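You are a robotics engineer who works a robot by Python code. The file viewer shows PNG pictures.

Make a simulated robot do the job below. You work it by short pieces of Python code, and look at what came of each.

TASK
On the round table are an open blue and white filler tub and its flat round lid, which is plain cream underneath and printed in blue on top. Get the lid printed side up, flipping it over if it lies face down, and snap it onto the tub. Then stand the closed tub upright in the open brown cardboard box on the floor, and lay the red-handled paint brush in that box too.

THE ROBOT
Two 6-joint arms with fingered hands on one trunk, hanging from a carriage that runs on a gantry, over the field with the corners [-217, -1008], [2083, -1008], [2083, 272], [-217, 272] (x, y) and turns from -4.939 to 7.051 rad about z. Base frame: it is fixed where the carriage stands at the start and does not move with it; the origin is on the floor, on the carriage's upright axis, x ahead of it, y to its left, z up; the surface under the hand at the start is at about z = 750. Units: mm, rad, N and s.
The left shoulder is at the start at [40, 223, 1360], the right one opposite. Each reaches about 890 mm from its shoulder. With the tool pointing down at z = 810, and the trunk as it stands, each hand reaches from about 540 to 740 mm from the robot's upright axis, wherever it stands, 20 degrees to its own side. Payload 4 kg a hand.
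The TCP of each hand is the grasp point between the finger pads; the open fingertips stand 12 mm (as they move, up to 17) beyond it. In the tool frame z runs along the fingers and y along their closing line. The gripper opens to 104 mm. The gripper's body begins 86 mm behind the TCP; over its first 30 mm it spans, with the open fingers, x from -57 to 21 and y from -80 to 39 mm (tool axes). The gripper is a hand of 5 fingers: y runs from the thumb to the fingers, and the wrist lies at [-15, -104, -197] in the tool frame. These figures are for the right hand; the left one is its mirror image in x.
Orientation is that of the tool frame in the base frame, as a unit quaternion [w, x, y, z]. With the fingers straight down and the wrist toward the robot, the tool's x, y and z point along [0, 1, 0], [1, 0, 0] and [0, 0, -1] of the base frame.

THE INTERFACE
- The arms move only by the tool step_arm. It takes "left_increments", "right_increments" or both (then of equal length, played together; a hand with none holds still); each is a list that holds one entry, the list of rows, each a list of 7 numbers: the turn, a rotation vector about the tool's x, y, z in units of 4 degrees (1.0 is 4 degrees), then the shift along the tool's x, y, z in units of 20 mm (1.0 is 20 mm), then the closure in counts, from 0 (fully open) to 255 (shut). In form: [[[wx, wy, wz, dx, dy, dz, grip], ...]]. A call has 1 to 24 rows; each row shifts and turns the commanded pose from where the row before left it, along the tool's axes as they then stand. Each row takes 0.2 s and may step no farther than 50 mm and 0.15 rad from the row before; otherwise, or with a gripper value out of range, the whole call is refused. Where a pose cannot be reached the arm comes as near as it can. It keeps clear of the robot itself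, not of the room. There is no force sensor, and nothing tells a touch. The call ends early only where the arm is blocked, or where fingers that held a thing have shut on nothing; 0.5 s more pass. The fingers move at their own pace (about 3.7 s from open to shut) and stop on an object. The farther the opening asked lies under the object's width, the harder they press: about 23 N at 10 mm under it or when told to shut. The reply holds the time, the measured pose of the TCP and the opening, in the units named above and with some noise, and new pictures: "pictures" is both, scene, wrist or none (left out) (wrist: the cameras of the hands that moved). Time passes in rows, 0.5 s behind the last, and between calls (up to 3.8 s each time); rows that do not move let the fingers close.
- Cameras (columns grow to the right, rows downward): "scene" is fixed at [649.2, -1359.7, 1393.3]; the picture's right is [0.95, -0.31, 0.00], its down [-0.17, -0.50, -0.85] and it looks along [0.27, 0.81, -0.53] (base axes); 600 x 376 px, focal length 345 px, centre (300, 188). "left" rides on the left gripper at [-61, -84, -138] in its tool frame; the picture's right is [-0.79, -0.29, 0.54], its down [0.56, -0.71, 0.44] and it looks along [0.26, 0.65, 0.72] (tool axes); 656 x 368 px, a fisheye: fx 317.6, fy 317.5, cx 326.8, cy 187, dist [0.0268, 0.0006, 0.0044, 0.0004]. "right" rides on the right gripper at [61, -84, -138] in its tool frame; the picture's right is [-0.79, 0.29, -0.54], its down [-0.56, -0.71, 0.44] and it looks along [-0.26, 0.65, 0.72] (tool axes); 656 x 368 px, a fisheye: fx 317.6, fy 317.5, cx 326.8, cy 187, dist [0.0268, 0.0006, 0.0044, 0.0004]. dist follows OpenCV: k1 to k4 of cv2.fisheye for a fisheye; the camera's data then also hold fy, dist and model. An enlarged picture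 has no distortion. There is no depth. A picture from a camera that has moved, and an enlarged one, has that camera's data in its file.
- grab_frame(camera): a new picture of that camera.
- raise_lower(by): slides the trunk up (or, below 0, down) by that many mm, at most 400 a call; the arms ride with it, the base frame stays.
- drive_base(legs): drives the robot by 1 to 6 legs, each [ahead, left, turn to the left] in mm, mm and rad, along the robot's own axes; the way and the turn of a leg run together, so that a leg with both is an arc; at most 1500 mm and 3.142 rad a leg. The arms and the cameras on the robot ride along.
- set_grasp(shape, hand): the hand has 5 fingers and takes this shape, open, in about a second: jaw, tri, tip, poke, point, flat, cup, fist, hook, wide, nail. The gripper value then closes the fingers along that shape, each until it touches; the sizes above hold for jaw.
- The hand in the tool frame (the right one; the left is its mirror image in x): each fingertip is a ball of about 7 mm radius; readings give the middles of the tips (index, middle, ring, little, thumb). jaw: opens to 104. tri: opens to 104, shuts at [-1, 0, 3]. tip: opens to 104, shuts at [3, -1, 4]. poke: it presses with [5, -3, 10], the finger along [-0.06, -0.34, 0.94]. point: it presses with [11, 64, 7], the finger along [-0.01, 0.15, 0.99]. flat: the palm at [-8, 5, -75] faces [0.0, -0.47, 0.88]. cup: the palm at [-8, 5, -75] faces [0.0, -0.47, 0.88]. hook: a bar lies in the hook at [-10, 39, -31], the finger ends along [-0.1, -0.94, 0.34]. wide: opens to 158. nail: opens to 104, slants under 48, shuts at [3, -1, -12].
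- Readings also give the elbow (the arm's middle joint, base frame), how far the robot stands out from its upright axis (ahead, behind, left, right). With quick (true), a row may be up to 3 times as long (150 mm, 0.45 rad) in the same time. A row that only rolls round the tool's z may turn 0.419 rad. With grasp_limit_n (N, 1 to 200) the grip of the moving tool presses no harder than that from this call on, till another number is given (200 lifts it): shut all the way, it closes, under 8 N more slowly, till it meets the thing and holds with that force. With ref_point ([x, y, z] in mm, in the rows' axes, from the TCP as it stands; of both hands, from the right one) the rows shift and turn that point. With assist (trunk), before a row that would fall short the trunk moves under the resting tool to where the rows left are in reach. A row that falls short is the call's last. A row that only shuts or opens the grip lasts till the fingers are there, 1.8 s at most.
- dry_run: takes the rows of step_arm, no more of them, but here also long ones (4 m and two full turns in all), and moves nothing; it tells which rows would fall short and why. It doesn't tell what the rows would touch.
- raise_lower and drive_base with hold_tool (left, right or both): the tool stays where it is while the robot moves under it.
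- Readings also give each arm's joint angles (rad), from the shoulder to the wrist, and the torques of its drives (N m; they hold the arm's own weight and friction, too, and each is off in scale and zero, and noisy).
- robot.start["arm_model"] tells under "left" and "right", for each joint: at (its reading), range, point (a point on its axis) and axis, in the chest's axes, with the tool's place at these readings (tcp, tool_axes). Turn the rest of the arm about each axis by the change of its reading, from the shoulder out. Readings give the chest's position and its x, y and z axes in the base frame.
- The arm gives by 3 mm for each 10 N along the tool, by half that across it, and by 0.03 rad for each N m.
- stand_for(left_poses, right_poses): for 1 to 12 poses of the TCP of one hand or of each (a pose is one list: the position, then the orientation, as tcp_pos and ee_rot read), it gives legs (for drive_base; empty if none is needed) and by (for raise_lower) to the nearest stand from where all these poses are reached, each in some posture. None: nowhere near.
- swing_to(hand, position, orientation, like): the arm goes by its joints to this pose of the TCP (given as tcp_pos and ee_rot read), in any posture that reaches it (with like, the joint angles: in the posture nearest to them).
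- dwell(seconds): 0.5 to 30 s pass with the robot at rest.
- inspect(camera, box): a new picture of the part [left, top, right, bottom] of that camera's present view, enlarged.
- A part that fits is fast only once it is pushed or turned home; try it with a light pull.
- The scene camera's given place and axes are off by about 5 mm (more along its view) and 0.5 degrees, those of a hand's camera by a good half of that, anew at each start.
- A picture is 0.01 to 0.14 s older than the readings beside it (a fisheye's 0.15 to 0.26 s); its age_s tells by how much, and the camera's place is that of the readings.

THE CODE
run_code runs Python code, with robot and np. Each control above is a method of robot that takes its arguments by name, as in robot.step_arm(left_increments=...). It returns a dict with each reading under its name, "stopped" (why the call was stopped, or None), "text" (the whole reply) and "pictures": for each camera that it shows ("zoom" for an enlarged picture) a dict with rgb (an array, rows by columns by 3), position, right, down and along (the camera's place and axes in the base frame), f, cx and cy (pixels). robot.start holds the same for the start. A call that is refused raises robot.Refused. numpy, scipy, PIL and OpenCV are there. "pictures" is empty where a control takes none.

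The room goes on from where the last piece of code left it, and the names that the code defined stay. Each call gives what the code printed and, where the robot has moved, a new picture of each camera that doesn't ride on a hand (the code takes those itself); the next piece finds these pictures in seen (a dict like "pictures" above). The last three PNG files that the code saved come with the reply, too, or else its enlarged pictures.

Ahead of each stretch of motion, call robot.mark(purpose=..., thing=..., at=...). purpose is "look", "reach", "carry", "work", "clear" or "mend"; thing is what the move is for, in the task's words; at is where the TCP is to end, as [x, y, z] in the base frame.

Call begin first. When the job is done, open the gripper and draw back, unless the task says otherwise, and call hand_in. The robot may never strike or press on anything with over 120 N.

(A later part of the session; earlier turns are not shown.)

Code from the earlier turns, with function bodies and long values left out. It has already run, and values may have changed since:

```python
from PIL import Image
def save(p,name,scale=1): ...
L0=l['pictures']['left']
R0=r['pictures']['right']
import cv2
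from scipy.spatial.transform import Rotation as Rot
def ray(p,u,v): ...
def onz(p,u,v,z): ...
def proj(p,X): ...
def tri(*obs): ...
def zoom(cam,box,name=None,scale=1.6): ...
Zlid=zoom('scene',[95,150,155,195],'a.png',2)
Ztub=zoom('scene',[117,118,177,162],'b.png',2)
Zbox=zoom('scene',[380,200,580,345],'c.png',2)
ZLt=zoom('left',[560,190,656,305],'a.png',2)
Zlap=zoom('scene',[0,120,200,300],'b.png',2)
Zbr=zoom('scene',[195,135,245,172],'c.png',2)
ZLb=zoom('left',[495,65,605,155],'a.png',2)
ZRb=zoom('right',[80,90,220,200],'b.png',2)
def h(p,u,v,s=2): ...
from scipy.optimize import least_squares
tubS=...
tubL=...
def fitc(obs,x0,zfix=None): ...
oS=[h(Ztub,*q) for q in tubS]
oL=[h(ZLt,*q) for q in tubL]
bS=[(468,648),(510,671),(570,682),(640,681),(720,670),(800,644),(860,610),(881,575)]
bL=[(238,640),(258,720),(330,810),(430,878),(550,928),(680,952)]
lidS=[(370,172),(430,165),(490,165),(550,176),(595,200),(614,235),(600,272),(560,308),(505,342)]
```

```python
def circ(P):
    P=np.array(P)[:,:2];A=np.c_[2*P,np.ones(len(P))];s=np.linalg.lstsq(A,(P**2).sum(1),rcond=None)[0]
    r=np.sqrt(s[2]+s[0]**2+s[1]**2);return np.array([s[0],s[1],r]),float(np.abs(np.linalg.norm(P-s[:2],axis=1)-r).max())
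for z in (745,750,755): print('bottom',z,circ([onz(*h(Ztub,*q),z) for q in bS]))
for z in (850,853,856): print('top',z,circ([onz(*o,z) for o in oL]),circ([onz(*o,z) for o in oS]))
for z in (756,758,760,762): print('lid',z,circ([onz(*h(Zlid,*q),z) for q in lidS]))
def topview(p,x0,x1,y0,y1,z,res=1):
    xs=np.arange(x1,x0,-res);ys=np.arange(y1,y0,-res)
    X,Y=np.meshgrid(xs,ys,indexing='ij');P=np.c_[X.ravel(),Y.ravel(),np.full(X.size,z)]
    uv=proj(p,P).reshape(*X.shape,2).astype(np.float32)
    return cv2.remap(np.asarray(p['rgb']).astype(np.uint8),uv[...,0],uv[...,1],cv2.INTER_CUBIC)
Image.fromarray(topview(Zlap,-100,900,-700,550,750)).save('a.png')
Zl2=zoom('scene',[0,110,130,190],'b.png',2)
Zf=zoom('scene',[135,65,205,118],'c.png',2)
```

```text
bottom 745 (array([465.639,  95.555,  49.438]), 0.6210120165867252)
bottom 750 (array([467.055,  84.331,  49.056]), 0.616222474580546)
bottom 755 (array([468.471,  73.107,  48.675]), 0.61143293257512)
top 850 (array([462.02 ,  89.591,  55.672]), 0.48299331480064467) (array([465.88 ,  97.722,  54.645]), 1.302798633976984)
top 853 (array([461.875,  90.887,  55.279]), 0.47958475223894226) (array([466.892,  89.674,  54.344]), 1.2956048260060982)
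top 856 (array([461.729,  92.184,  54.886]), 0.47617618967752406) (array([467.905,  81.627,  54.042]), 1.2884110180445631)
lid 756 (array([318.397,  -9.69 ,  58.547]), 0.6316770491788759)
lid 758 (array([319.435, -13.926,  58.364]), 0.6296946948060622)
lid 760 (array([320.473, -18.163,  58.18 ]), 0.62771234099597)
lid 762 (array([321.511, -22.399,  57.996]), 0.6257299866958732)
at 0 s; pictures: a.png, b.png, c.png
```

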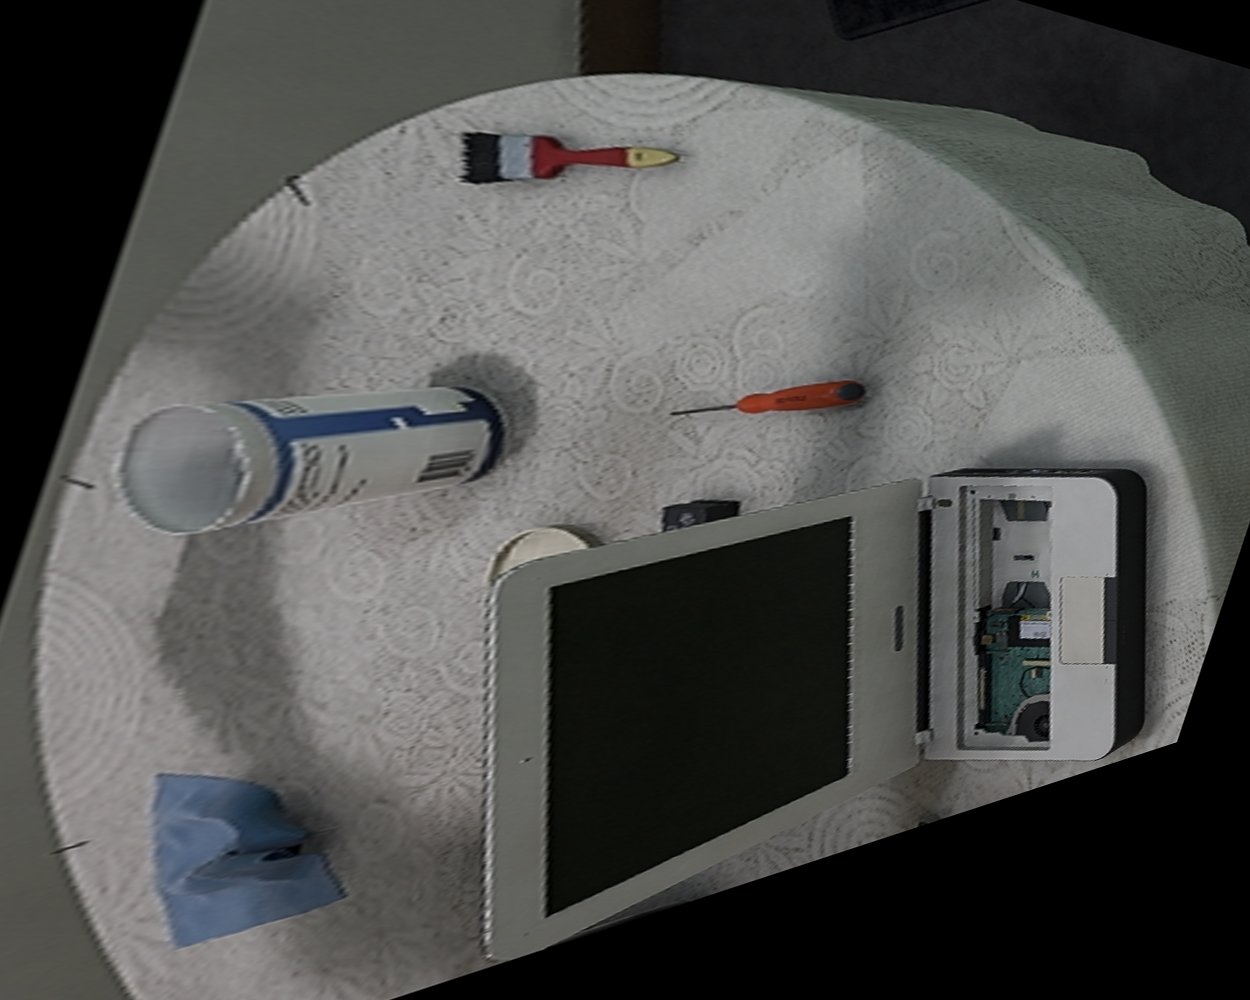

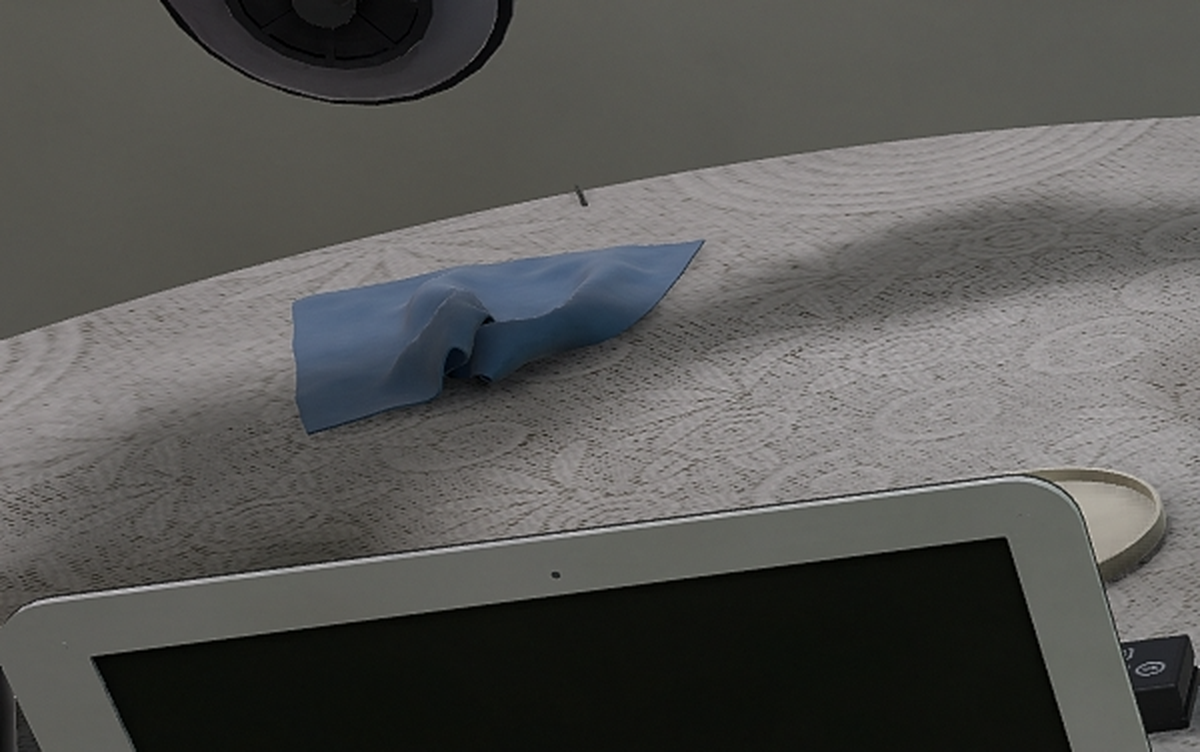

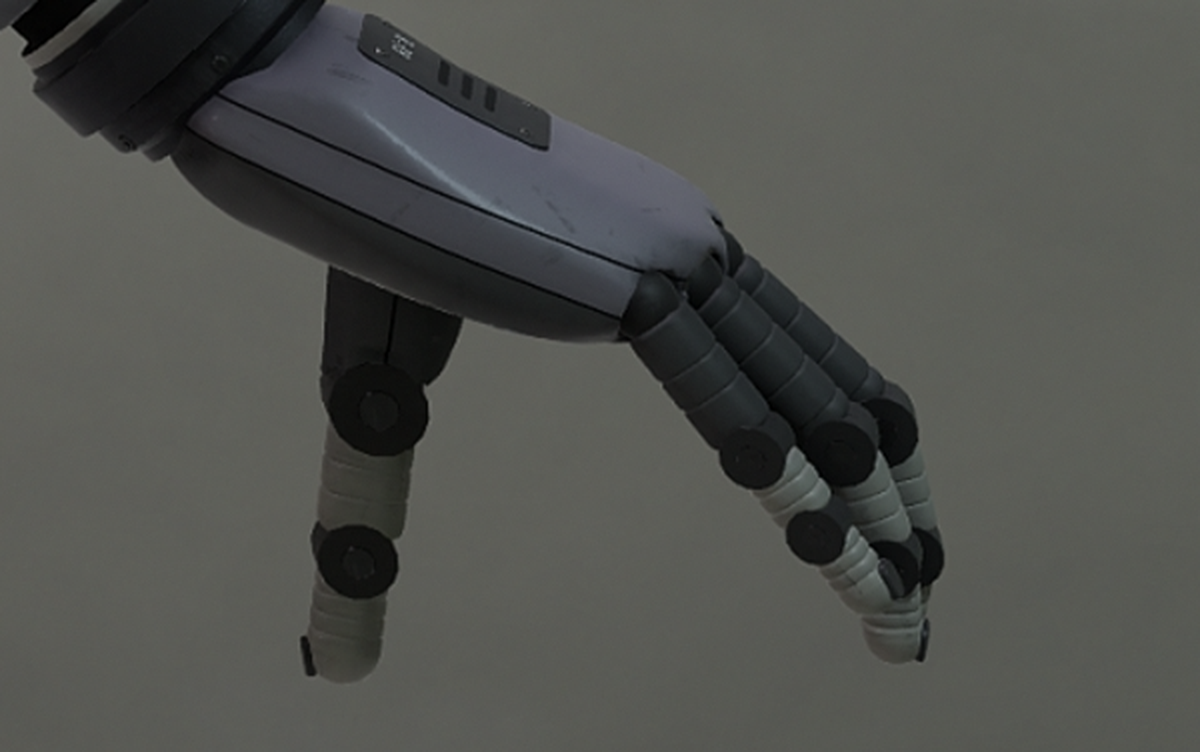

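```python
AM=robot.start['arm_model']
def q2R(q): return Rot.from_quat([q[1],q[2],q[3],q[0]]).as_matrix()
def R2q(R):
    q=Rot.from_matrix(R).as_quat(); return [float(q[3]),float(q[0]),float(q[1]),float(q[2])]
def rv(v): return Rot.from_rotvec(v).as_matrix()
def Rz(a): return rv([0,0,np.radians(a)])
def Ry(a): return rv([0,np.radians(a),0])
def Rx(a): return rv([np.radians(a),0,0])
DOWN=np.array([[0,1,0],[1,0,0],[0,0,-1.]])
def rod(a,t):
    K=np.array([[0,-a[2],a[1]],[a[2],0,-a[0]],[-a[1],a[0],0]]);return np.eye(3)+np.sin(t)*K+(1-np.cos(t))*K@K
J=[0,1,3,4,5,6]
def fk(hand,q,full=False):
    m=AM[hand];R=np.eye(3);t=np.zeros(3);pts=[];axs=[]
    for i in J:
        a=np.array(m['axis'][i]);a=a/np.linalg.norm(a);p=np.array(m['point'][i])
        pts.append(R@p+t);axs.append(R@a)
        Ri=rod(a,q[i]-m['at'][i]);t=t+R@(p-Ri@p);R=R@Ri
    P=R@np.array(m['tcp'])+t;Rt=R@np.array(m['tool_axes']).T
    return (P,Rt,np.array(pts),np.array(axs)) if full else (P,Rt)
def ik(hand,P,R,q0,chest=(0,0,1360,0),it=60):
    C=rv([0,0,chest[3]]);P=C.T@(np.array(P)-np.array(chest[:3]));R=C.T@R
    q=np.array(q0,float);rg=np.array(AM[hand]['range'])
    for _ in range(it):
        p,r,pts,axs=fk(hand,q,True)
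        e=np.r_[(P-p)/300,Rot.from_matrix(R@r.T).as_rotvec()]
        if np.linalg.norm(e)<1e-4:break
        Jm=np.r_[np.cross(axs,p-pts).T/300,axs.T]
        d=np.linalg.solve(Jm.T@Jm+1e-4*np.eye(6),Jm.T@e);d*=min(1,.4/np.abs(d).max())
        q[J]+=d;q=np.clip(q,rg[:,0],rg[:,1])
    mar=np.minimum(q-rg[:,0],rg[:,1]-q)[J].min()
    return q,float(np.linalg.norm(e)),float(mar),(pts@C.T+np.array(chest[:3]))
ST=robot.start
qL=np.array(ST['left_joint angles']);qR=np.array(ST['right_joint angles'])
for ch in [(0,0,1360,0),(-150,0,1360,0)]:
  for yaw in (0,20,40,60,90):
    q,e,m,pts=ik('right',[318,-15,758],Rz(yaw)@DOWN,qR,ch);print('R',ch,yaw,q,round(e,3),round(m,2),pts[2])
  for yaw in (0,-20,-40,-60,-90):
    q,e,m,pts=ik('left',[463,90,853],Rz(yaw)@DOWN,qL,ch);print('L',ch,yaw,q,round(e,3),round(m,2),pts[2])
for i in range(3):
    g=robot.grab_frame(camera='left');print(g.keys(),g['pictures']['left']['position'],g['pictures']['left']['along'])
Zlid2=zoom('scene',[108,156,132,176],'a.png',2)
```

```text
R (0, 0, 1360, 0) 0 [-0.467 -0.401  0.     1.656 -0.685 -0.52  -0.122] 0.683 0.0 [ -75.646  -88.543 1063.583]
R (0, 0, 1360, 0) 20 [-0.43  -0.401  0.     1.75  -0.249 -0.733 -0.707] 0.567 0.0 [ -64.51   -88.543 1059.476]
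R (0, 0, 1360, 0) 40 [-0.367 -0.401  0.     1.765 -0.013 -0.965 -1.04 ] 0.391 0.0 [ -45.384  -88.543 1053.493]
R (0, 0, 1360, 0) 60 [-0.28  -0.401  0.     1.732  0.128 -1.196 -1.291] 0.229 0.0 [ -18.36   -88.543 1047.22 ]
R (0, 0, 1360, 0) 90 [-0.124 -0.401  0.     1.612  0.211 -1.513 -1.637] 0.081 0.0 [  31.045  -88.543 1041.948]
L (0, 0, 1360, 0) 0 [-0.059 -0.401  0.     1.706 -0.516 -0.982 -0.087] 0.322 0.0 [  51.566   88.484 1042.01 ]
L (0, 0, 1360, 0) -20 [-0.024 -0.401  0.     1.755 -0.189 -1.127 -0.477] 0.131 0.0 [  62.669   88.484 1042.608]
L (0, 0, 1360, 0) -40 [ 0.039 -0.358  0.     1.756  0.079 -1.312 -0.775] 0.0 0.04 [  82.75   102.335 1039.129]
L (0, 0, 1360, 0) -60 [ 0.123 -0.268  0.     1.702  0.288 -1.495 -1.032] 0.0 0.13 [ 110.815  131.923 1034.368]
L (0, 0, 1360, 0) -90 [ 0.277 -0.203  0.     1.529  0.458 -1.753 -1.42 ] 0.0 0.2 [ 161.384  153.692 1044.075]
R (-150, 0, 1360, 0) 0 [-0.003 -0.401  0.     1.218 -0.773 -0.641  0.308] 0.347 0.0 [ -80.624  -88.543 1043.181]
R (-150, 0, 1360, 0) 20 [ 0.022 -0.401  0.     1.311 -0.318 -0.741 -0.325] 0.241 0.0 [ -72.753  -88.543 1044.01 ]
R (-150, 0, 1360, 0) 40 [ 0.082 -0.401  0.     1.331  0.006 -0.927 -0.773] 0.068 0.0 [ -53.719  -88.543 1046.84 ]
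R (-150, 0, 1360, 0) 60 [ 0.172 -0.36   0.     1.281  0.215 -1.126 -1.106] 0.0 0.04 [ -25.045 -101.696 1047.936]
R (-150, 0, 1360, 0) 90 [ 0.355 -0.299  0.     1.063  0.37  -1.378 -1.535] 0.0 0.1 [  32.839 -121.629 1062.281]
L (-150, 0, 1360, 0) 0 [ 0.409 -0.362  0.     1.119 -0.449 -0.917  0.196] 0.0 0.04 [  45.707  101.04  1076.756]
L (-150, 0, 1360, 0) -20 [ 0.433 -0.298  0.     1.174 -0.103 -0.996 -0.281] 0.0 0.1 [  55.406  121.868 1074.064]
L (-150, 0, 1360, 0) -40 [ 0.499 -0.225  0.     1.139  0.191 -1.123 -0.679] 0.0 0.18 [  77.083  146.129 1079.934]
L (-150, 0, 1360, 0) -60 [ 0.61  -0.165  0.     0.998  0.409 -1.255 -1.035] 0.0 0.24 [ 109.285  166.408 1099.121]
L (-150, 0, 1360, 0) -90 [ 0.919 -0.123  0.     0.459  0.58  -1.351 -1.593] 0.007 0.28 [ 197.128  181.719 1207.309]
dict_keys(['stopped', 'text', 'taken', 'pictures']) [ 441.4  273.3 1275.1] [ 0.647  0.257 -0.718]
dict_keys(['stopped', 'text', 'taken', 'pictures']) [ 441.4  273.3 1275.1] [ 0.647  0.257 -0.718]
dict_keys(['stopped', 'text', 'taken', 'pictures']) [ 441.4  273.3 1275.1] [ 0.647  0.257 -0.718]
at 0 s; pictures: a.png
```

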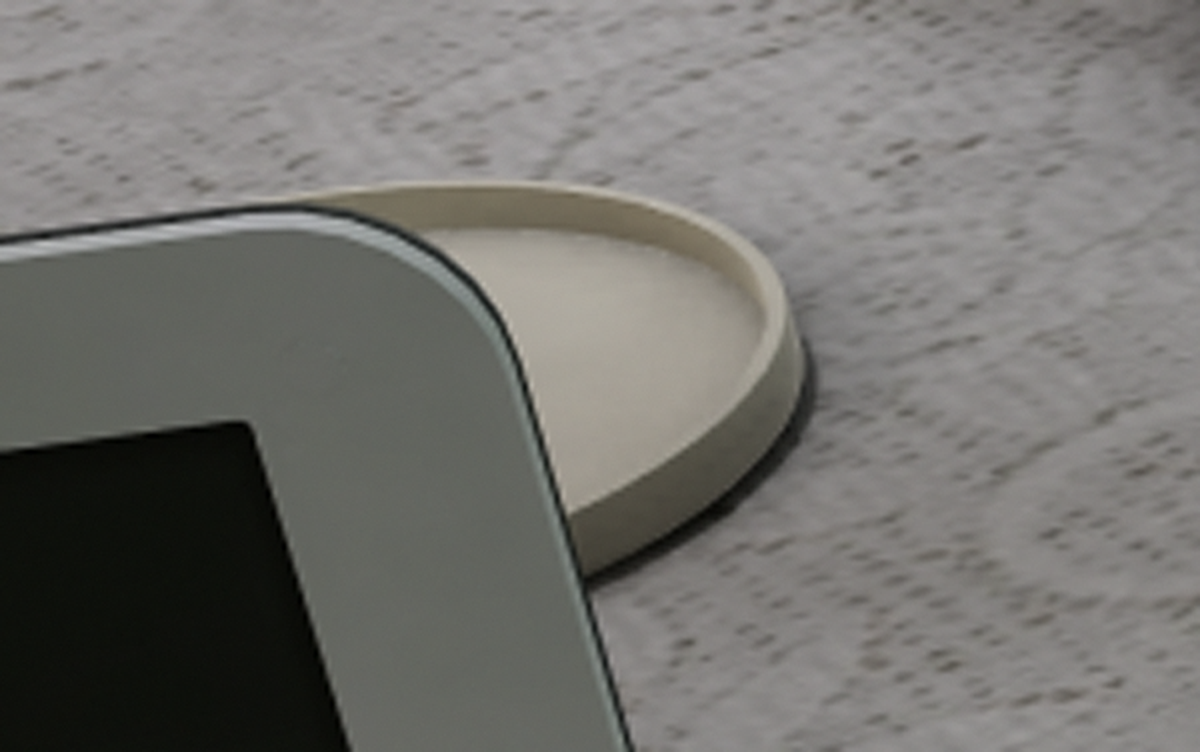

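```python
def frame(z,y):
    z=np.array(z,float);z/=np.linalg.norm(z);y=np.array(y,float);y=y-z*(y@z);y/=np.linalg.norm(y);return np.c_[np.cross(y,z),y,z]
def hand_pair(tilt,aR,aL,yaw=0):
    T=Rz(yaw)@Rx(tilt)
    f=lambda a:[np.cos(np.radians(a)),0,np.sin(np.radians(a))]
    return T@frame([0,1,0],f(aR)),T@frame([0,-1,0],f(aL))
for ch in [(-100,50,1360,0),(-80,60,1360,0),(-30,190,1360,-.35),(-60,130,1360,-.2)]:
  print(ch)
  for yaw in (30,45,60,75):
    q,e,m,pts=ik('right',[318,-15,758],Rz(yaw)@DOWN,qR,ch);q2,e2,m2,_=ik('right',[318,-15,880],Rz(yaw)@DOWN,qR,ch);print(' R',yaw,q,round(e,3),round(m,2),round(e2,3),round(m2,2))
  for yaw in (-30,-45,-60,-75):
    q,e,m,pts=ik('left',[463,90,830],Rz(yaw)@DOWN,qL,ch);q2,e2,m2,_=ik('left',[463,90,950],Rz(yaw)@DOWN,qL,ch);print(' L',yaw,q,round(e,3),round(m,2),round(e2,3),round(m2,2))
ch=(-80,60,1360,0)
qpick=ik('right',[318,-15,758],Rz(60)@DOWN,qR,ch)[0];qplace=ik('left',[463,90,853],Rz(-60)@DOWN,qL,ch)[0]
res=[]
for x in (330,400,470):
 for z in (960,1020,1080):
  for tilt in (-20,0,20):
   for aR in range(-90,91,15):
    for d in (-90,90):
        RR,RL=hand_pair(tilt,aR,aR+d);P=[x,60,z]
        a=ik('right',P,RR,qpick,ch,30)
        if a[1]>1e-3 or a[2]<.15: continue
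        b=ik('left',P,RL,qplace,ch,30)
        if b[1]>1e-3 or b[2]<.15: continue
        res.append((np.linalg.norm(a[0]-qpick)+np.linalg.norm(b[0]-qplace)+np.linalg.norm(b[0]-qL),x,z,tilt,aR,aR+d,a[0],b[0]))
res.sort(key=lambda r:r[0])
for r in res[:15]:print(r)
print(len(res))
```

```text
(-100, 50, 1360, 0)
 R 30 [-0.114 -0.401  0.     1.564 -0.023 -0.91  -0.676] 0.022 0.0 0.37 0.0
 R 45 [-0.061 -0.347  0.     1.562  0.158 -1.069 -0.931] 0.0 0.05 0.192 0.0
 R 60 [ 0.005 -0.293  0.     1.524  0.289 -1.225 -1.15 ] 0.0 0.11 0.037 0.0
 R 75 [ 0.082 -0.256  0.     1.454  0.374 -1.372 -1.354] 0.0 0.15 0.0 0.04
 L -30 [ 0.312 -0.389  0.     1.259 -0.084 -1.006 -0.487] 0.0 0.01 0.198 0.0
 L -45 [ 0.368 -0.332  0.     1.234  0.121 -1.126 -0.766] 0.0 0.07 0.034 0.0
 L -60 [ 0.444 -0.283  0.     1.158  0.282 -1.244 -1.013] 0.0 0.12 0.0 0.05
 L -75 [ 0.541 -0.246  0.     1.027  0.397 -1.349 -1.249] 0.0 0.16 0.0 0.1
(-80, 60, 1360, 0)
 R 30 [-0.173 -0.401  0.     1.632  0.002 -0.923 -0.706] 0.008 0.0 0.361 0.0
 R 45 [-0.12  -0.338  0.     1.63   0.177 -1.085 -0.95 ] 0.0 0.06 0.18 0.0
 R 60 [-0.054 -0.282  0.     1.595  0.304 -1.243 -1.163] 0.0 0.12 0.023 0.0
 R 75 [ 0.021 -0.245  0.     1.531  0.385 -1.394 -1.363] 0.0 0.16 0.0 0.05
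 L -30 [ 0.25  -0.401  0.     1.328 -0.123 -1.017 -0.503] 0.072 0.0 0.325 0.0
 L -45 [ 0.305 -0.372  0.     1.309  0.08  -1.143 -0.774] 0.0 0.03 0.155 0.0
 L -60 [ 0.378 -0.32   0.     1.245  0.24  -1.268 -1.012] 0.0 0.08 0.001 0.0
 L -75 [ 0.467 -0.281  0.     1.133  0.355 -1.382 -1.236] 0.0 0.12 0.0 0.05
(-30, 190, 1360, -0.35)
 R 30 [-0.101 -0.322  0.     1.623  0.22  -1.137 -1.026] 0.0 0.08 0.138 0.0
 R 45 [-0.032 -0.272  0.     1.577  0.331 -1.294 -1.232] 0.0 0.13 0.0 0.0
 R 60 [ 0.046 -0.241  0.     1.504  0.397 -1.442 -1.43 ] 0.0 0.16 0.0 0.06
 R 75 [ 0.13  -0.23   0.     1.406  0.416 -1.577 -1.63 ] 0.0 0.17 0.0 0.07
 L -30 [ 0.054 -0.401  0.     1.534 -0.36  -0.956 -0.192] 0.161 0.0 0.459 0.0
 L -45 [ 0.086 -0.401  0.     1.564 -0.118 -1.069 -0.497] 0.019 0.0 0.28 0.0
 L -60 [ 0.135 -0.341  0.     1.56   0.084 -1.203 -0.747] 0.0 0.06 0.097 0.0
 L -75 [ 0.198 -0.28   0.     1.519  0.248 -1.337 -0.968] 0.0 0.12 0.0 0.03
(-60, 130, 1360, -0.2)
 R 30 [-0.129 -0.373  0.     1.621  0.121 -1.038 -0.898] 0.0 0.03 0.273 0.0
 R 45 [-0.066 -0.313  0.     1.594  0.259 -1.199 -1.116] 0.0 0.09 0.108 0.0
 R 60 [ 0.008 -0.271  0.     1.537  0.351 -1.352 -1.317] 0.0 0.13 0.0 0.01
 R 75 [ 0.089 -0.248  0.     1.452  0.398 -1.495 -1.514] 0.0 0.15 0.0 0.05
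 L -30 [ 0.142 -0.401  0.     1.458 -0.233 -0.992 -0.331] 0.074 0.0 0.338 0.0
 L -45 [ 0.183 -0.37   0.     1.469 -0.008 -1.114 -0.617] 0.0 0.03 0.162 0.0
 L -60 [ 0.241 -0.308  0.     1.44   0.176 -1.244 -0.86 ] 0.0 0.09 0.0 0.0
 L -75 [ 0.313 -0.257  0.     1.371  0.318 -1.372 -1.081] 0.0 0.14 0.0 0.07
(np.float64(5.434045851487225), 400, 1080, 0, 75, -15, array([ 0.247,  0.024,  0.   ,  1.396,  2.213, -1.375, -1.298]), array([-0.012, -0.244,  0.   ,  2.083,  0.905, -1.221,  0.804]))
(np.float64(5.4414050034099555), 400, 1080, 0, 90, 0, array([ 0.341,  0.025,  0.   ,  1.261,  2.24 , -1.558, -1.541]), array([-0.033, -0.187,  0.   ,  2.034,  1.118, -1.069,  0.485]))
(np.float64(5.460440367601275), 400, 1020, -20, 60, -30, array([ 0.145,  0.017,  0.   ,  1.626,  1.75 , -1.225, -0.931]), array([-0.027, -0.107,  0.   ,  1.802,  1.334, -1.062,  0.859]))
(np.float64(5.472436415345563), 400, 1080, -20, 75, -15, array([ 0.224,  0.034,  0.   ,  1.689,  1.817, -1.326, -1.022]), array([-0.05 , -0.143,  0.   ,  1.934,  1.369, -0.988,  0.702]))
(np.float64(5.47913148628273), 400, 960, -20, 45, -45, array([ 0.094, -0.005,  0.   ,  1.541,  1.676, -1.123, -0.826]), array([ 0.029, -0.076,  0.   ,  1.625,  1.317, -1.148,  0.986]))
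(np.float64(5.482876244432735), 400, 960, -20, 60, -30, array([ 0.182,  0.023,  0.   ,  1.387,  1.823, -1.27 , -1.14 ]), array([ 0.004, -0.069,  0.   ,  1.584,  1.48 , -1.024,  0.646]))
(np.float64(5.488838424222138), 400, 1020, 0, 75, -15, array([ 0.311,  0.023,  0.   ,  1.106,  2.234, -1.514, -1.478]), array([-0.042, -0.187,  0.   ,  1.934,  1.019, -1.103,  0.656]))
(np.float64(5.49291271976092), 470, 1080, -20, 75, -15, array([ 0.446,  0.029,  0.   ,  1.369,  1.834, -1.358, -1.119]), array([ 0.155, -0.109,  0.   ,  1.7  ,  1.412, -0.949,  0.674]))
(np.float64(5.505890894322645), 470, 1020, -20, 60, -30, array([ 0.372,  0.017,  0.   ,  1.315,  1.779, -1.245, -1.018]), array([ 0.183, -0.083,  0.   ,  1.558,  1.374, -1.032,  0.824]))
(np.float64(5.507825254249521), 470, 1080, -20, 60, -30, array([ 0.356,  0.009,  0.   ,  1.527,  1.701, -1.21 , -0.812]), array([ 0.18 , -0.117,  0.   ,  1.742,  1.241, -1.083,  1.025]))
(np.float64(5.50831781198848), 400, 1020, -20, 75, -15, array([ 0.232,  0.035,  0.   ,  1.49 ,  1.859, -1.377, -1.211]), array([-0.039, -0.091,  0.   ,  1.739,  1.543, -0.952,  0.483]))
(np.float64(5.513470034944044), 470, 1080, 0, 75, -15, array([ 0.507,  0.021,  0.   ,  1.004,  2.224, -1.459, -1.401]), array([ 0.184, -0.185,  0.   ,  1.852,  0.941, -1.148,  0.81 ]))
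(np.float64(5.519251117381097), 330, 960, -20, 60, -30, array([-0.034,  0.027,  0.   ,  1.641,  1.815, -1.255, -1.101]), array([-0.199, -0.083,  0.   ,  1.784,  1.47 , -1.04 ,  0.642]))
(np.float64(5.524113327169465), 400, 1020, 0, 60, -30, array([ 0.205,  0.02 ,  0.   ,  1.283,  2.188, -1.316, -1.207]), array([-0.01 , -0.226,  0.   ,  1.968,  0.843, -1.263,  0.962]))
(np.float64(5.531776622532109), 330, 1020, 0, 75, -15, array([ 0.074,  0.027,  0.   ,  1.42 ,  2.235, -1.463, -1.42 ]), array([-0.245, -0.231,  0.   ,  2.125,  1.016, -1.148,  0.616]))
199
at 0 s; pictures: none, as the robot has not moved
```

```python
from scipy.spatial.transform import Slerp, RotationSpline
from scipy.interpolate import PchipInterpolator
S={'last':ST,'chest':np.array([0,0,1360.,0])}
CMD={'left':[np.array(AM['left']['tcp'])+[0,0,1360],DOWN.copy(),0],'right':[np.array(AM['right']['tcp'])+[0,0,1360],DOWN.copy(),0]}
LOG=[]
def meas(hand,r=None):
    r=r or S['last'];return np.array(r[hand+'_tcp_pos']),q2R(r[hand+'_ee_rot'])
def upd(r):
    S['last']={**S['last'],**r};LOG.append({k:v for k,v in r.items() if k!='pictures'})
    ax=np.array(S['last']['chest axes']);S['chest']=np.r_[S['last']['chest position'],np.arctan2(ax[0][1],ax[0][0])];return r
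def show(*hands):
    r=S['last'];print('t',r['time_s'],'stopped',r['stopped'],'chest',S['chest'])
    for hd in hands:
        P,R=meas(hd);print(hd,'P',P,'err',P-CMD[hd][0],'rot err',Rot.from_matrix(R@CMD[hd][1].T).as_rotvec(),'open',r[hd+'_opening'])
        print('  tips',r[hd+'_fingertips']);print('  q',r[hd+'_joint angles'],'tau',r[hd+'_joint torques'])
def path(start,wps,n=None,v=35,w=.11,ease=True):
    pts=[start]+list(wps);Ps=np.array([p[0] for p in pts],float);Rs=Rot.from_matrix([p[1] for p in pts]);G=np.array([p[2] for p in pts],float)
    d=[max(np.linalg.norm(Ps[i+1]-Ps[i])/v,(Rs[i+1]*Rs[i].inv()).magnitude()/w,1e-3) for i in range(len(pts)-1)]
    s=np.r_[0,np.cumsum(d)]
    if n is None: n=max(1,int(np.ceil(s[-1]+(1 if ease else 0))))
    wt=np.ones(n)
    if ease and n>=3: wt[0]=wt[-1]=.5
    u=np.clip(np.cumsum(wt)/wt.sum()*s[-1],0,s[-1])
    Pi=PchipInterpolator(s,Ps)(u);Ri=Slerp(s,Rs)(u).as_matrix();Gi=np.interp(u,s,G)
    return [(Pi[i],Ri[i],Gi[i]) for i in range(n)]
def torows(start,poses):
    P,R=start[0],start[1];rows=[]
    for p,r,g in poses:
        wv=Rot.from_matrix(R.T@r).as_rotvec();d=R.T@(p-P)
        assert np.linalg.norm(wv)<=.15 and np.linalg.norm(d)<=50,(wv,d)
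        rows.append([float(x) for x in np.r_[np.degrees(wv)/4,d/20]]+[float(round(g))]);P,R=p,r
    return rows
def check(hand,poses,q0=None,chest=None):
    q=np.array(S['last'][hand+'_joint angles']) if q0 is None else q0;chest=S['chest'] if chest is None else chest
    out=[]
    for p,r,g in poses:
        q2,e,m,pts=ik(hand,p,r,q,chest);out.append((e,m,np.abs(q2-q).max(),pts[4][2],pts[2][2]));q=q2
    o=np.array(out);print(hand,len(poses),'rows; max err %.3f min margin %.3f max dq %.2f min wrist z %.0f min elbow z %.0f'%(o[:,0].max(),o[:,1].min(),o[:,2].max(),o[:,3].min(),o[:,4].min()),q);return q
def play(left=None,right=None):
    seq={k:v for k,v in (('left',left),('right',right)) if v};n=len(next(iter(seq.values())))
    for i in range(0,n,24):
        kw={k+'_increments':[torows(CMD[k],v[i:i+24])] for k,v in seq.items()}
        r=upd(robot.step_arm(**kw))
        for k,v in seq.items(): e=v[i:i+24][-1];CMD[k]=[np.array(e[0]),np.array(e[1]),round(e[2])]
        if r['stopped']: print(r['text']);break
    show(*seq);return r
LID=np.array([318,-15,758.]);TUB=np.array([463,90,853.])
for ch in [(0,45,1360,0),(-50,45,1360,0),(-100,45,1360,0),(-60,125,1360,-.2)]:
    print(ch);C=rv([0,0,ch[3]]);off=np.array([ch[0],ch[1],0])
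    sR=(C@CMD['right'][0]+off,C@DOWN,0);sL=(C@CMD['left'][0]+off,C@DOWN,0)
    RP=Rz(80)@DOWN;LP=Rz(-80)@DOWN;HP=np.array([390,45,1040.]);RR,RL=hand_pair(-10,60,-30,np.degrees(ch[3]))
    a=path(sR,[(LID+[0,0,90],RP,0),(LID,RP,0)]);q=check('right',a,qR,ch)
    b=path(a[-1],[(LID+[0,0,40],RP,0),(HP,RR,0)]);q=check('right',b,q,ch)
    c=path(sL,[(HP-RL[:,2]*70,RL,0),(HP,RL,0)]);q=check('left',c,qL,ch)
    d=path(c[-1],[(TUB+[0,0,40],LP,0),(TUB+[0,0,-40],LP,0)]);q=check('left',d,q,ch)
```

```text
(0, 45, 1360, 0)
right 17 rows; max err 0.356 min margin 0.000 max dq 0.14 min wrist z 955 min elbow z 1035 [-0.181 -0.332  0.     1.717  0.317 -1.46  -1.495]
right 16 rows; max err 0.000 min margin 0.034 max dq 0.16 min wrist z 973 min elbow z 1015 [-0.112  0.034  0.     1.848  1.955 -1.196 -0.98 ]
left 20 rows; max err 0.000 min margin 0.106 max dq 0.18 min wrist z 1034 min elbow z 1022 [-0.283 -0.23   0.     2.196  1.04  -1.238  0.939]
left 25 rows; max err 0.000 min margin 0.048 max dq 0.13 min wrist z 1010 min elbow z 1015 [ 0.23  -0.299  0.     1.429  0.337 -1.517 -1.341]
(-50, 45, 1360, 0)
right 17 rows; max err 0.214 min margin 0.000 max dq 0.12 min wrist z 955 min elbow z 1030 [-0.038 -0.294  0.     1.582  0.346 -1.447 -1.45 ]
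right 16 rows; max err 0.000 min margin 0.081 max dq 0.16 min wrist z 973 min elbow z 1015 [ 0.034  0.029  0.     1.694  1.953 -1.204 -0.985]
left 20 rows; max err 0.000 min margin 0.108 max dq 0.15 min wrist z 1034 min elbow z 1015 [-0.136 -0.197  0.     2.067  1.038 -1.209  0.976]
left 25 rows; max err 0.000 min margin 0.104 max dq 0.12 min wrist z 1010 min elbow z 1017 [ 0.394 -0.257  0.     1.204  0.388 -1.443 -1.334]
(-100, 45, 1360, 0)
right 17 rows; max err 0.083 min margin 0.000 max dq 0.12 min wrist z 955 min elbow z 1033 [ 0.111 -0.259  0.     1.419  0.38  -1.414 -1.421]
right 16 rows; max err 0.000 min margin 0.124 max dq 0.15 min wrist z 973 min elbow z 1021 [ 0.186  0.027  0.     1.509  1.962 -1.22  -1.017]
left 20 rows; max err 0.000 min margin 0.110 max dq 0.14 min wrist z 1034 min elbow z 1016 [ 0.008 -0.166  0.     1.92   1.05  -1.174  0.991]
left 25 rows; max err 0.000 min margin 0.150 max dq 0.15 min wrist z 1010 min elbow z 1021 [ 0.594 -0.221  0.     0.894  0.448 -1.327 -1.361]
(-60, 125, 1360, -0.2)
right 19 rows; max err 0.047 min margin 0.000 max dq 0.13 min wrist z 955 min elbow z 1033 [ 0.115 -0.256  0.     1.417  0.392 -1.535 -1.581]
right 16 rows; max err 0.000 min margin 0.130 max dq 0.16 min wrist z 974 min elbow z 1020 [ 0.084 -0.003  0.     1.636  1.923 -1.21  -0.992]
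left 20 rows; max err 0.000 min margin 0.107 max dq 0.15 min wrist z 1034 min elbow z 1015 [-0.087 -0.142  0.     2.025  1.076 -1.183  0.998]
left 24 rows; max err 0.000 min margin 0.140 max dq 0.12 min wrist z 1010 min elbow z 1017 [ 0.341 -0.225  0.     1.29   0.378 -1.369 -1.176]
at 0 s; pictures: none, as the robot has not moved
```

```python
ch=(-60,50,1360,0);off=np.array([-60,50,0])
RP=Rz(90)@DOWN
a=path((CMD['right'][0]+off,DOWN,0),[([410,-125,935],Rz(55)@DOWN,15),([322,-45,845],RP,25)]);q=check('right',a,qR,ch)
q=check('right',path(a[-1],[(LID+[0,0,25],RP,25),(LID,RP,25)]),q,ch)
robot.mark(purpose='reach',thing='lid',at=[318,-15,760])
r=upd(robot.drive_base(legs=[[-60,50,0]]));print(r['text'])
r=upd(robot.set_grasp(shape='wide',hand='right'));print(r['text'])
```

```text
right 16 rows; max err 0.000 min margin 0.158 max dq 0.12 min wrist z 1042 min elbow z 1022 [ 0.041 -0.243  0.     1.8    0.416 -1.814 -1.454]
right 4 rows; max err 0.000 min margin 0.109 max dq 0.10 min wrist z 955 min elbow z 1030 [ 0.045 -0.264  0.     1.499  0.382 -1.54  -1.57 ]
time_s: 1.3
left_tcp_pos: [466.4, 384.2, 1136.1]
left_ee_rot: [0.0, 0.707, 0.707, 0.0]
left_opening: 103.6
left_shape: jaw
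left_fingertips: [[-11.0, 57.6, 3.1], [10.6, 59.9, 4.1], [31.3, 60.2, -0.6], [54.5, 56.0, -17.8], [-0.4, -58.9, 1.8]]
left_joint angles: [0.499, 0.3, 0.0, 2.094, 0.316, -1.923, 0.157]
left_joint torques: [15.46, 5.53, 1.6, 2.35, -0.46, 0.9, 0.09]
left_elbow: [164.9, 372.9, 1084.1]
right_tcp_pos: [534.1, -157.7, 1029.6]
right_ee_rot: [0.0, 0.707, 0.707, 0.0]
right_opening: 103.6
right_shape: jaw
right_fingertips: [[11.1, 58.6, 3.0], [-10.0, 59.1, 3.8], [-30.8, 58.6, 0.0], [-55.0, 55.2, -17.3], [-0.6, -59.0, 2.7]]
right_joint angles: [0.475, -0.192, 0.0, 1.716, -0.19, -1.541, -0.028]
right_joint torques: [15.87, -2.75, 0.26, 6.98, -0.71, 0.76, -0.05]
right_elbow: [161.2, -105.4, 1071.9]
trunk travel left (down, up): [-613.0, 187.0]
robot x, y, heading: [-59.1, 52.1, 0.001]
stands out: [669.0, 94.0, 396.0, 288.0]
chest position: [-60.0, 50.1, 1360.2]
chest axes: [[1.0, 0.0001, -0.0003], [-0.0001, 1.0, 0.0003], [0.0003, -0.0003, 1.0]]
time_s: 2.2
left_tcp_pos: [466.4, 384.1, 1136.3]
left_ee_rot: [0.0, 0.707, 0.707, 0.0]
left_opening: 103.6
left_shape: jaw
left_fingertips: [[-11.0, 57.6, 3.1], [10.6, 59.9, 4.1], [31.3, 60.2, -0.6], [54.5, 56.0, -17.8], [-0.4, -58.9, 1.8]]
left_joint angles: [0.499, 0.3, 0.0, 2.094, 0.316, -1.923, 0.157]
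left_joint torques: [15.55, 5.33, 1.41, 1.92, -0.52, 0.79, 0.09]
left_elbow: [164.9, 372.9, 1084.1]
right_tcp_pos: [534.1, -157.9, 1029.9]
right_ee_rot: [0.0, 0.707, 0.707, 0.0]
right_opening: 156.3
right_shape: wide
right_fingertips: [[14.3, 83.3, -15.7], [-10.5, 84.9, -14.7], [-33.9, 82.4, -16.3], [-59.3, 73.3, -32.8], [0.3, -84.6, -14.3]]
right_joint angles: [0.475, -0.192, 0.0, 1.716, -0.19, -1.541, -0.028]
right_joint torques: [16.07, -2.74, 0.22, 7.27, -0.68, 0.87, -0.06]
right_elbow: [161.2, -105.4, 1071.9]
trunk travel left (down, up): [-613.0, 187.0]
robot x, y, heading: [-59.4, 52.3, 0.001]
stands out: [692.0, 94.0, 396.0, 288.0]
chest position: [-60.1, 50.1, 1360.2]
chest axes: [[1.0, 0.0001, 0.0], [-0.0001, 1.0, 0.0], [0.0, 0.0, 1.0]]
at 2 s; pictures: scene
```

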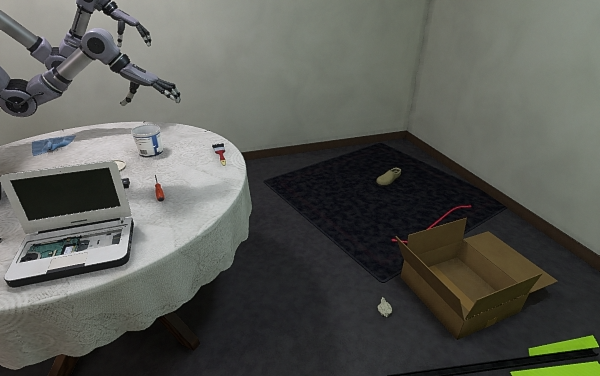

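```python
CMD['left'][0]=np.array([466.4,384.1,1136.2]);CMD['right'][0]=np.array([534.0,-157.7,1029.8])
VIEWS=[('left',L0,meas('left',ST)),('right',R0,meas('right',ST))]
def shot(cam,name=None,scale=2):
    p=robot.grab_frame(camera=cam)['pictures'][cam]
    if cam!='scene': VIEWS.append((cam,p,meas(cam)))
    if name: save(p,name,scale)
    return p
L1=shot('left');R1=shot('right')
robot.mark(purpose='reach',thing='lid',at=[318,-15,760])
play(right=path(CMD['right'],[([410,-125,935],Rz(55)@DOWN,20),([320,-38,848],RP,35)]))
R2=shot('right','a.png')
```

```text
t 5.7 stopped None chest [ -60.1   50.1 1360.2    0. ]
right P [339.3 -61.2 868.2] err [ 19.3 -23.2  20.2] rot err [ 0.002 -0.    -0.136] open 138.7
  tips [[13.5, 73.8, -7.9], [-9.6, 76.0, -7.2], [-32.7, 76.2, -11.2], [-58.2, 69.9, -30.6], [0.0, -75.0, -7.2]]
  q [0.056, -0.197, 0.0, 1.868, 0.457, -1.803, -1.299] tau [8.88, -4.05, 0.35, 7.16, 0.03, 0.26, -0.09]
at 6 s; pictures: scene, a.png
```

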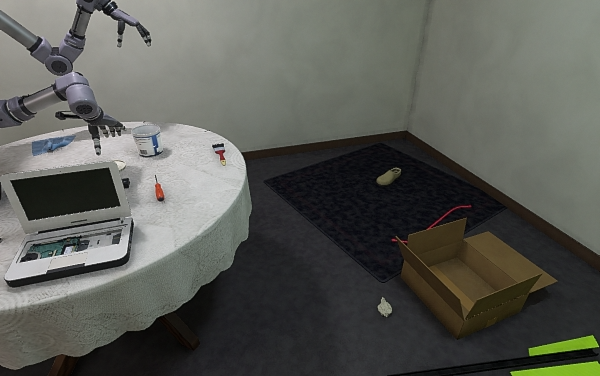

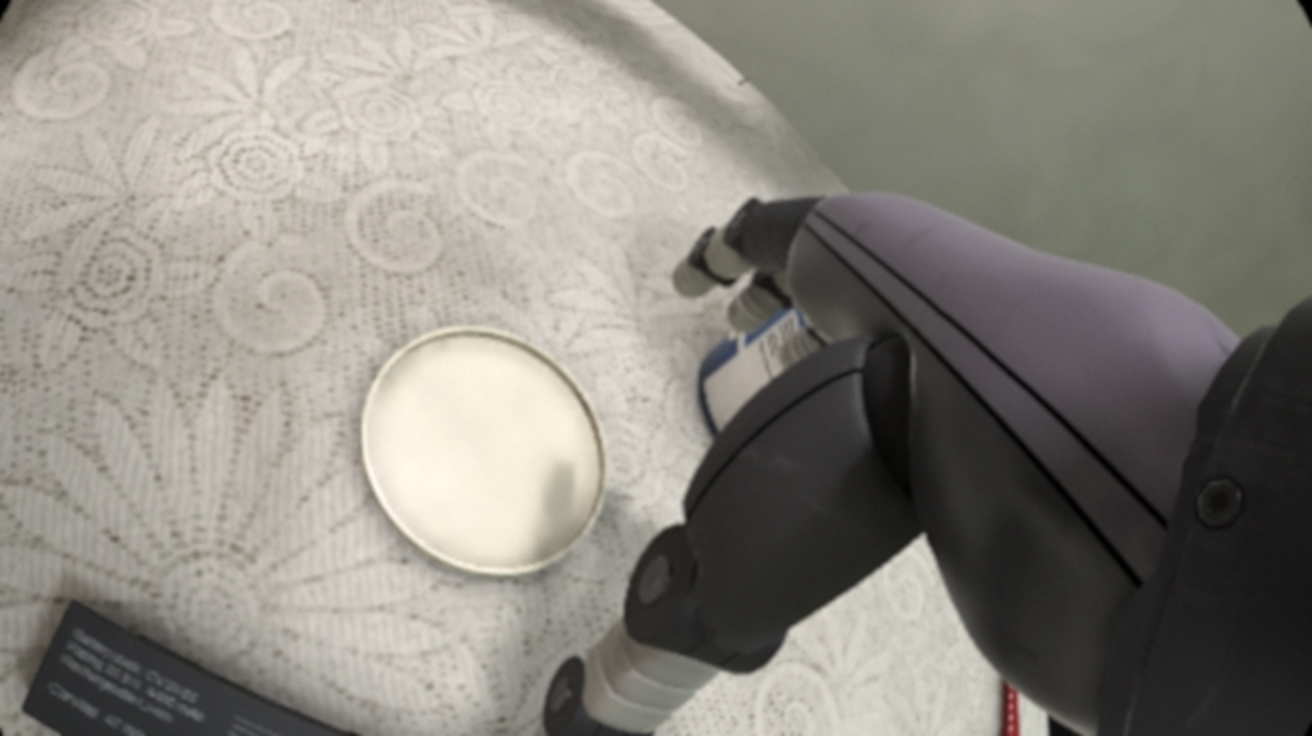

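```python
print(LOG[-1]['text']);print(LOG[-1].keys());print(R2['position'],meas('right')[0]+meas('right')[1]@np.array([61,-84,-138]))
```

```text
time_s: 5.7
left_tcp_pos: [466.5, 383.9, 1136.3]
left_ee_rot: [0.0, 0.707, 0.707, 0.0]
left_opening: 103.6
left_shape: jaw
left_fingertips: [[-11.0, 57.6, 3.1], [10.6, 59.9, 4.1], [31.3, 60.2, -0.6], [54.5, 56.0, -17.8], [-0.4, -58.9, 1.8]]
left_joint angles: [0.499, 0.3, 0.0, 2.094, 0.316, -1.923, 0.157]
left_joint torques: [14.94, 6.17, 1.37, 2.11, -0.52, 0.88, 0.07]
left_elbow: [164.9, 372.9, 1084.1]
right_tcp_pos: [339.3, -61.2, 868.2]
right_ee_rot: [0.0, 0.068, 0.998, 0.001]
right_opening: 138.7
right_shape: wide
right_fingertips: [[13.5, 73.8, -7.9], [-9.6, 76.0, -7.2], [-32.7, 76.2, -11.2], [-58.2, 69.9, -30.6], [0.0, -75.0, -7.2]]
right_joint angles: [0.056, -0.197, 0.0, 1.868, 0.457, -1.803, -1.299]
right_joint torques: [8.88, -4.05, 0.35, 7.16, 0.03, 0.26, -0.09]
right_elbow: [31.2, -106.2, 1023.9]
right hand out of reach, approached as far as the arm can: row 15 (row 15: the arm would meet the robot's body; short by 23.0 mm and 0.087 rad)
right joints allow a turn about the tool's z of: [0.0, -0.349]
trunk travel left (down, up): [-613.0, 187.0]
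robot x, y, heading: [-59.4, 52.3, 0.001]
stands out: [602.0, 94.0, 396.0, 288.0]
chest position: [-60.1, 50.1, 1360.2]
chest axes: [[1.0, 0.0001, 0.0], [-0.0001, 1.0, 0.0], [0.0, 0.0, 1.0]]
dict_keys(['stopped', 'text', 'time_s', 'left_tcp_pos', 'left_ee_rot', 'left_opening', 'left_shape', 'left_fingertips', 'left_joint angles', 'left_joint torques', 'left_elbow', 'right_tcp_pos', 'right_ee_rot', 'right_opening', 'right_shape', 'right_fingertips', 'right_joint angles', 'right_joint torques', 'right_elbow', 'right hand out of reach, approached as far as the arm can', "right joints allow a turn about the tool's z of", 'trunk travel left (down, up)', 'robot x, y, heading', 'stands out', 'chest position', 'chest axes'])
[ 266.7 -137.4 1006.1] [ 267.451 -136.425 1006.04 ]
at 6 s; pictures: none, as the robot has not moved
```

```python
P,R=meas('right');CMD['right']=[P,R,33]
ZR2=zoom('right',[165,150,320,300],'a.png',2)
def pose(P,R): return [float(x) for x in P]+R2q(R)
HP=np.array([390,50,1040.]);RR,RL=hand_pair(-10,60,-30)
for yaw in (70,82,95):
    r=robot.stand_for(right_poses=[pose(LID,Rz(yaw)@DOWN),pose(LID+[0,0,60],Rz(yaw)@DOWN)]);print(yaw,r['text'])
for yaw in (-60,-80,-100):
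    r=robot.stand_for(left_poses=[pose(TUB+[0,0,-40],Rz(yaw)@DOWN),pose(TUB+[0,0,40],Rz(yaw)@DOWN)]);print(yaw,r['text'])
r=robot.stand_for(left_poses=[pose(TUB+[0,0,-40],Rz(-85)@DOWN),pose(TUB+[0,0,40],Rz(-85)@DOWN)],right_poses=[pose(LID,Rz(85)@DOWN),pose(LID+[0,0,60],Rz(85)@DOWN)]);print(r['text'])
r=robot.stand_for(left_poses=[pose(HP,RL)]);print(r['text'])
r=robot.stand_for(right_poses=[pose(HP,RR)]);print(r['text'])
r=robot.stand_for(left_poses=[pose(HP,RL)],right_poses=[pose(HP,RR)]);print(r['text'])
r=robot.dry_run(right_increments=[torows(CMD['right'],path(CMD['right'],[(LID,Rz(82)@DOWN,35)],n=8))]);print(r['text'])
```

```text
70 legs: []
by: 0.0
82 legs: []
by: 0.0
95 legs: []
by: -100.0
-60 legs: []
by: -100.0
-80 legs: []
by: -200.0
-100 legs: [[75.0, 0.0, 0.0]]
by: -100.0
legs: []
by: -200.0
legs: []
by: 0.0
legs: []
by: 0.0
legs: []
by: 0.0
right hand would fall short: row 1, 2, 3, 4, 5, 6, 7, 8 (row 1: the arm would meet the robot's body; short by 6.0 mm and 0.0 rad; another posture of the arm reaches the last pose; with assist the robot looks for a place from which the rows are in reach)
right fingertips at the last pose, as now bent (base frame): [[316.0, 59.0, 766.0], [339.0, 57.0, 766.0], [362.0, 54.0, 769.0], [386.0, 45.0, 788.0], [308.0, -92.0, 765.0]]
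at 6 s; pictures: scene, a.png
```

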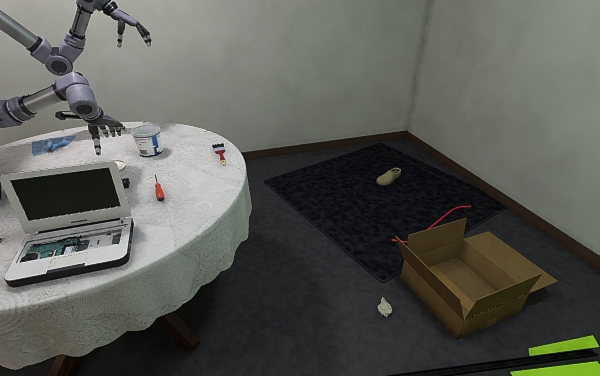

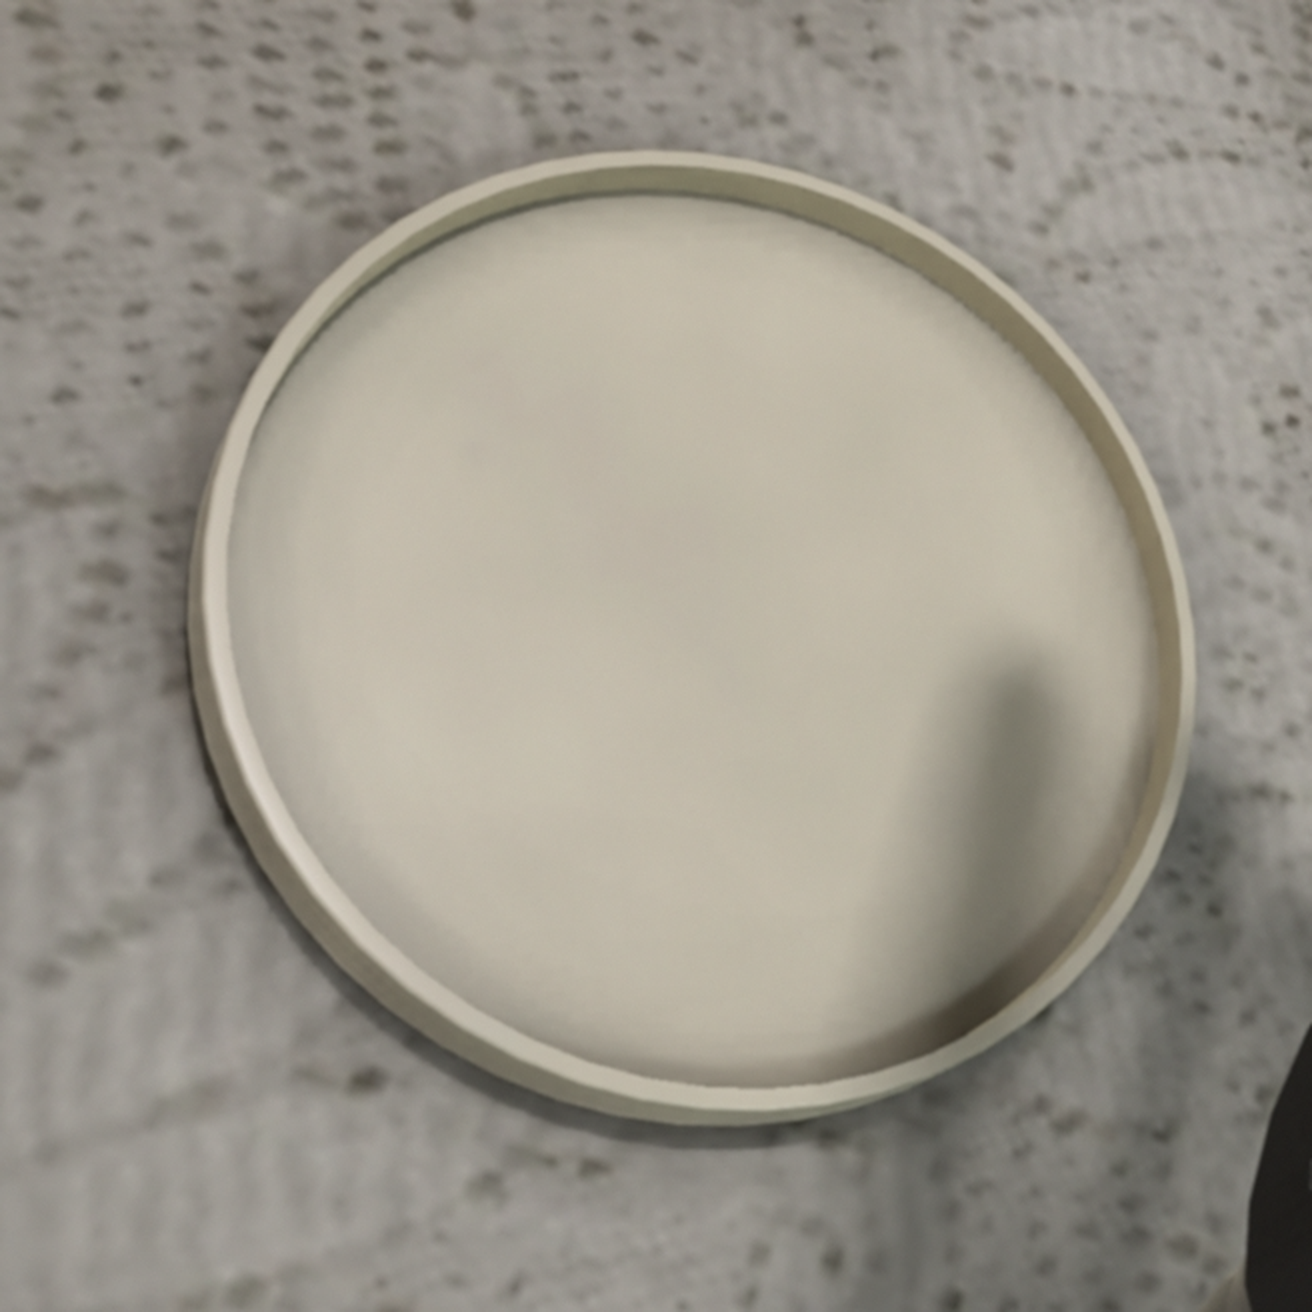

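```python
lo=[(650,150),(780,167),(900,214),(1020,295),(1110,403),(1168,525),(1196,670),(1180,808),(1128,922),(1030,1022),(900,1089),(750,1110),(600,1090),(460,1034),(340,945),(255,823),(208,680),(203,560),(228,432),(290,316),(390,226),(520,168)]
li=[(650,166),(900,232),(1100,415),(1182,670),(1115,910),(890,1070),(750,1088),(600,1067),(460,1007),(340,910),(265,780),(229,620),(238,480),(300,335),(400,240),(520,186)]
for z in (752,755,758,761,764):
    print(z,circ([onz(*h(ZR2,*q),z) for q in lo]),circ([onz(*h(ZR2,*q),z) for q in li]))
# high-res table views for a calibration of the cameras
CAL=[]
def calviews(cam,boxes):
    for b in boxes: CAL.append((cam,zoom(cam,b),len(LOG)))
calviews('right',[[20,10,220,190],[180,10,380,190],[20,150,220,330]])
calviews('left',[[440,60,640,220],[420,200,620,360]])
calviews('scene',[[60,120,140,170],[130,120,210,170],[130,150,210,200],[170,130,250,180],[170,165,250,215]])
for c,p in (('left',L0),('right',R0),('left',ZLb),('right',ZRb),('left',ZLt)): CAL.append((c,p,0))
CAL.append(('right',R1,2))
ims=[topview(p,100,850,-350,500,750,2) for c,p,_ in CAL]
Image.fromarray(np.vstack([np.hstack(ims[i:i+4]) for i in range(0,16,4)])).save('a.png')
```

```text
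752 (array([317.845,  -3.486,  60.367]), 0.7467114188650967) (array([317.806,  -3.543,  58.022]), 0.7708989941112279)
755 (array([317.241,  -5.067,  59.655]), 0.7378954635024115) (array([317.203,  -5.123,  57.337]), 0.7617974711582818)
758 (array([316.637,  -6.648,  58.942]), 0.729079508146647) (array([316.599,  -6.704,  56.652]), 0.7526959482053712)
761 (array([316.033,  -8.229,  58.229]), 0.7202635527861574) (array([315.996,  -8.284,  55.967]), 0.7435944252510254)
764 (array([315.43 ,  -9.81 ,  57.517]), 0.7114475974292489) (array([315.393,  -9.864,  55.282]), 0.7344929022998841)
at 6 s; pictures: a.png
```

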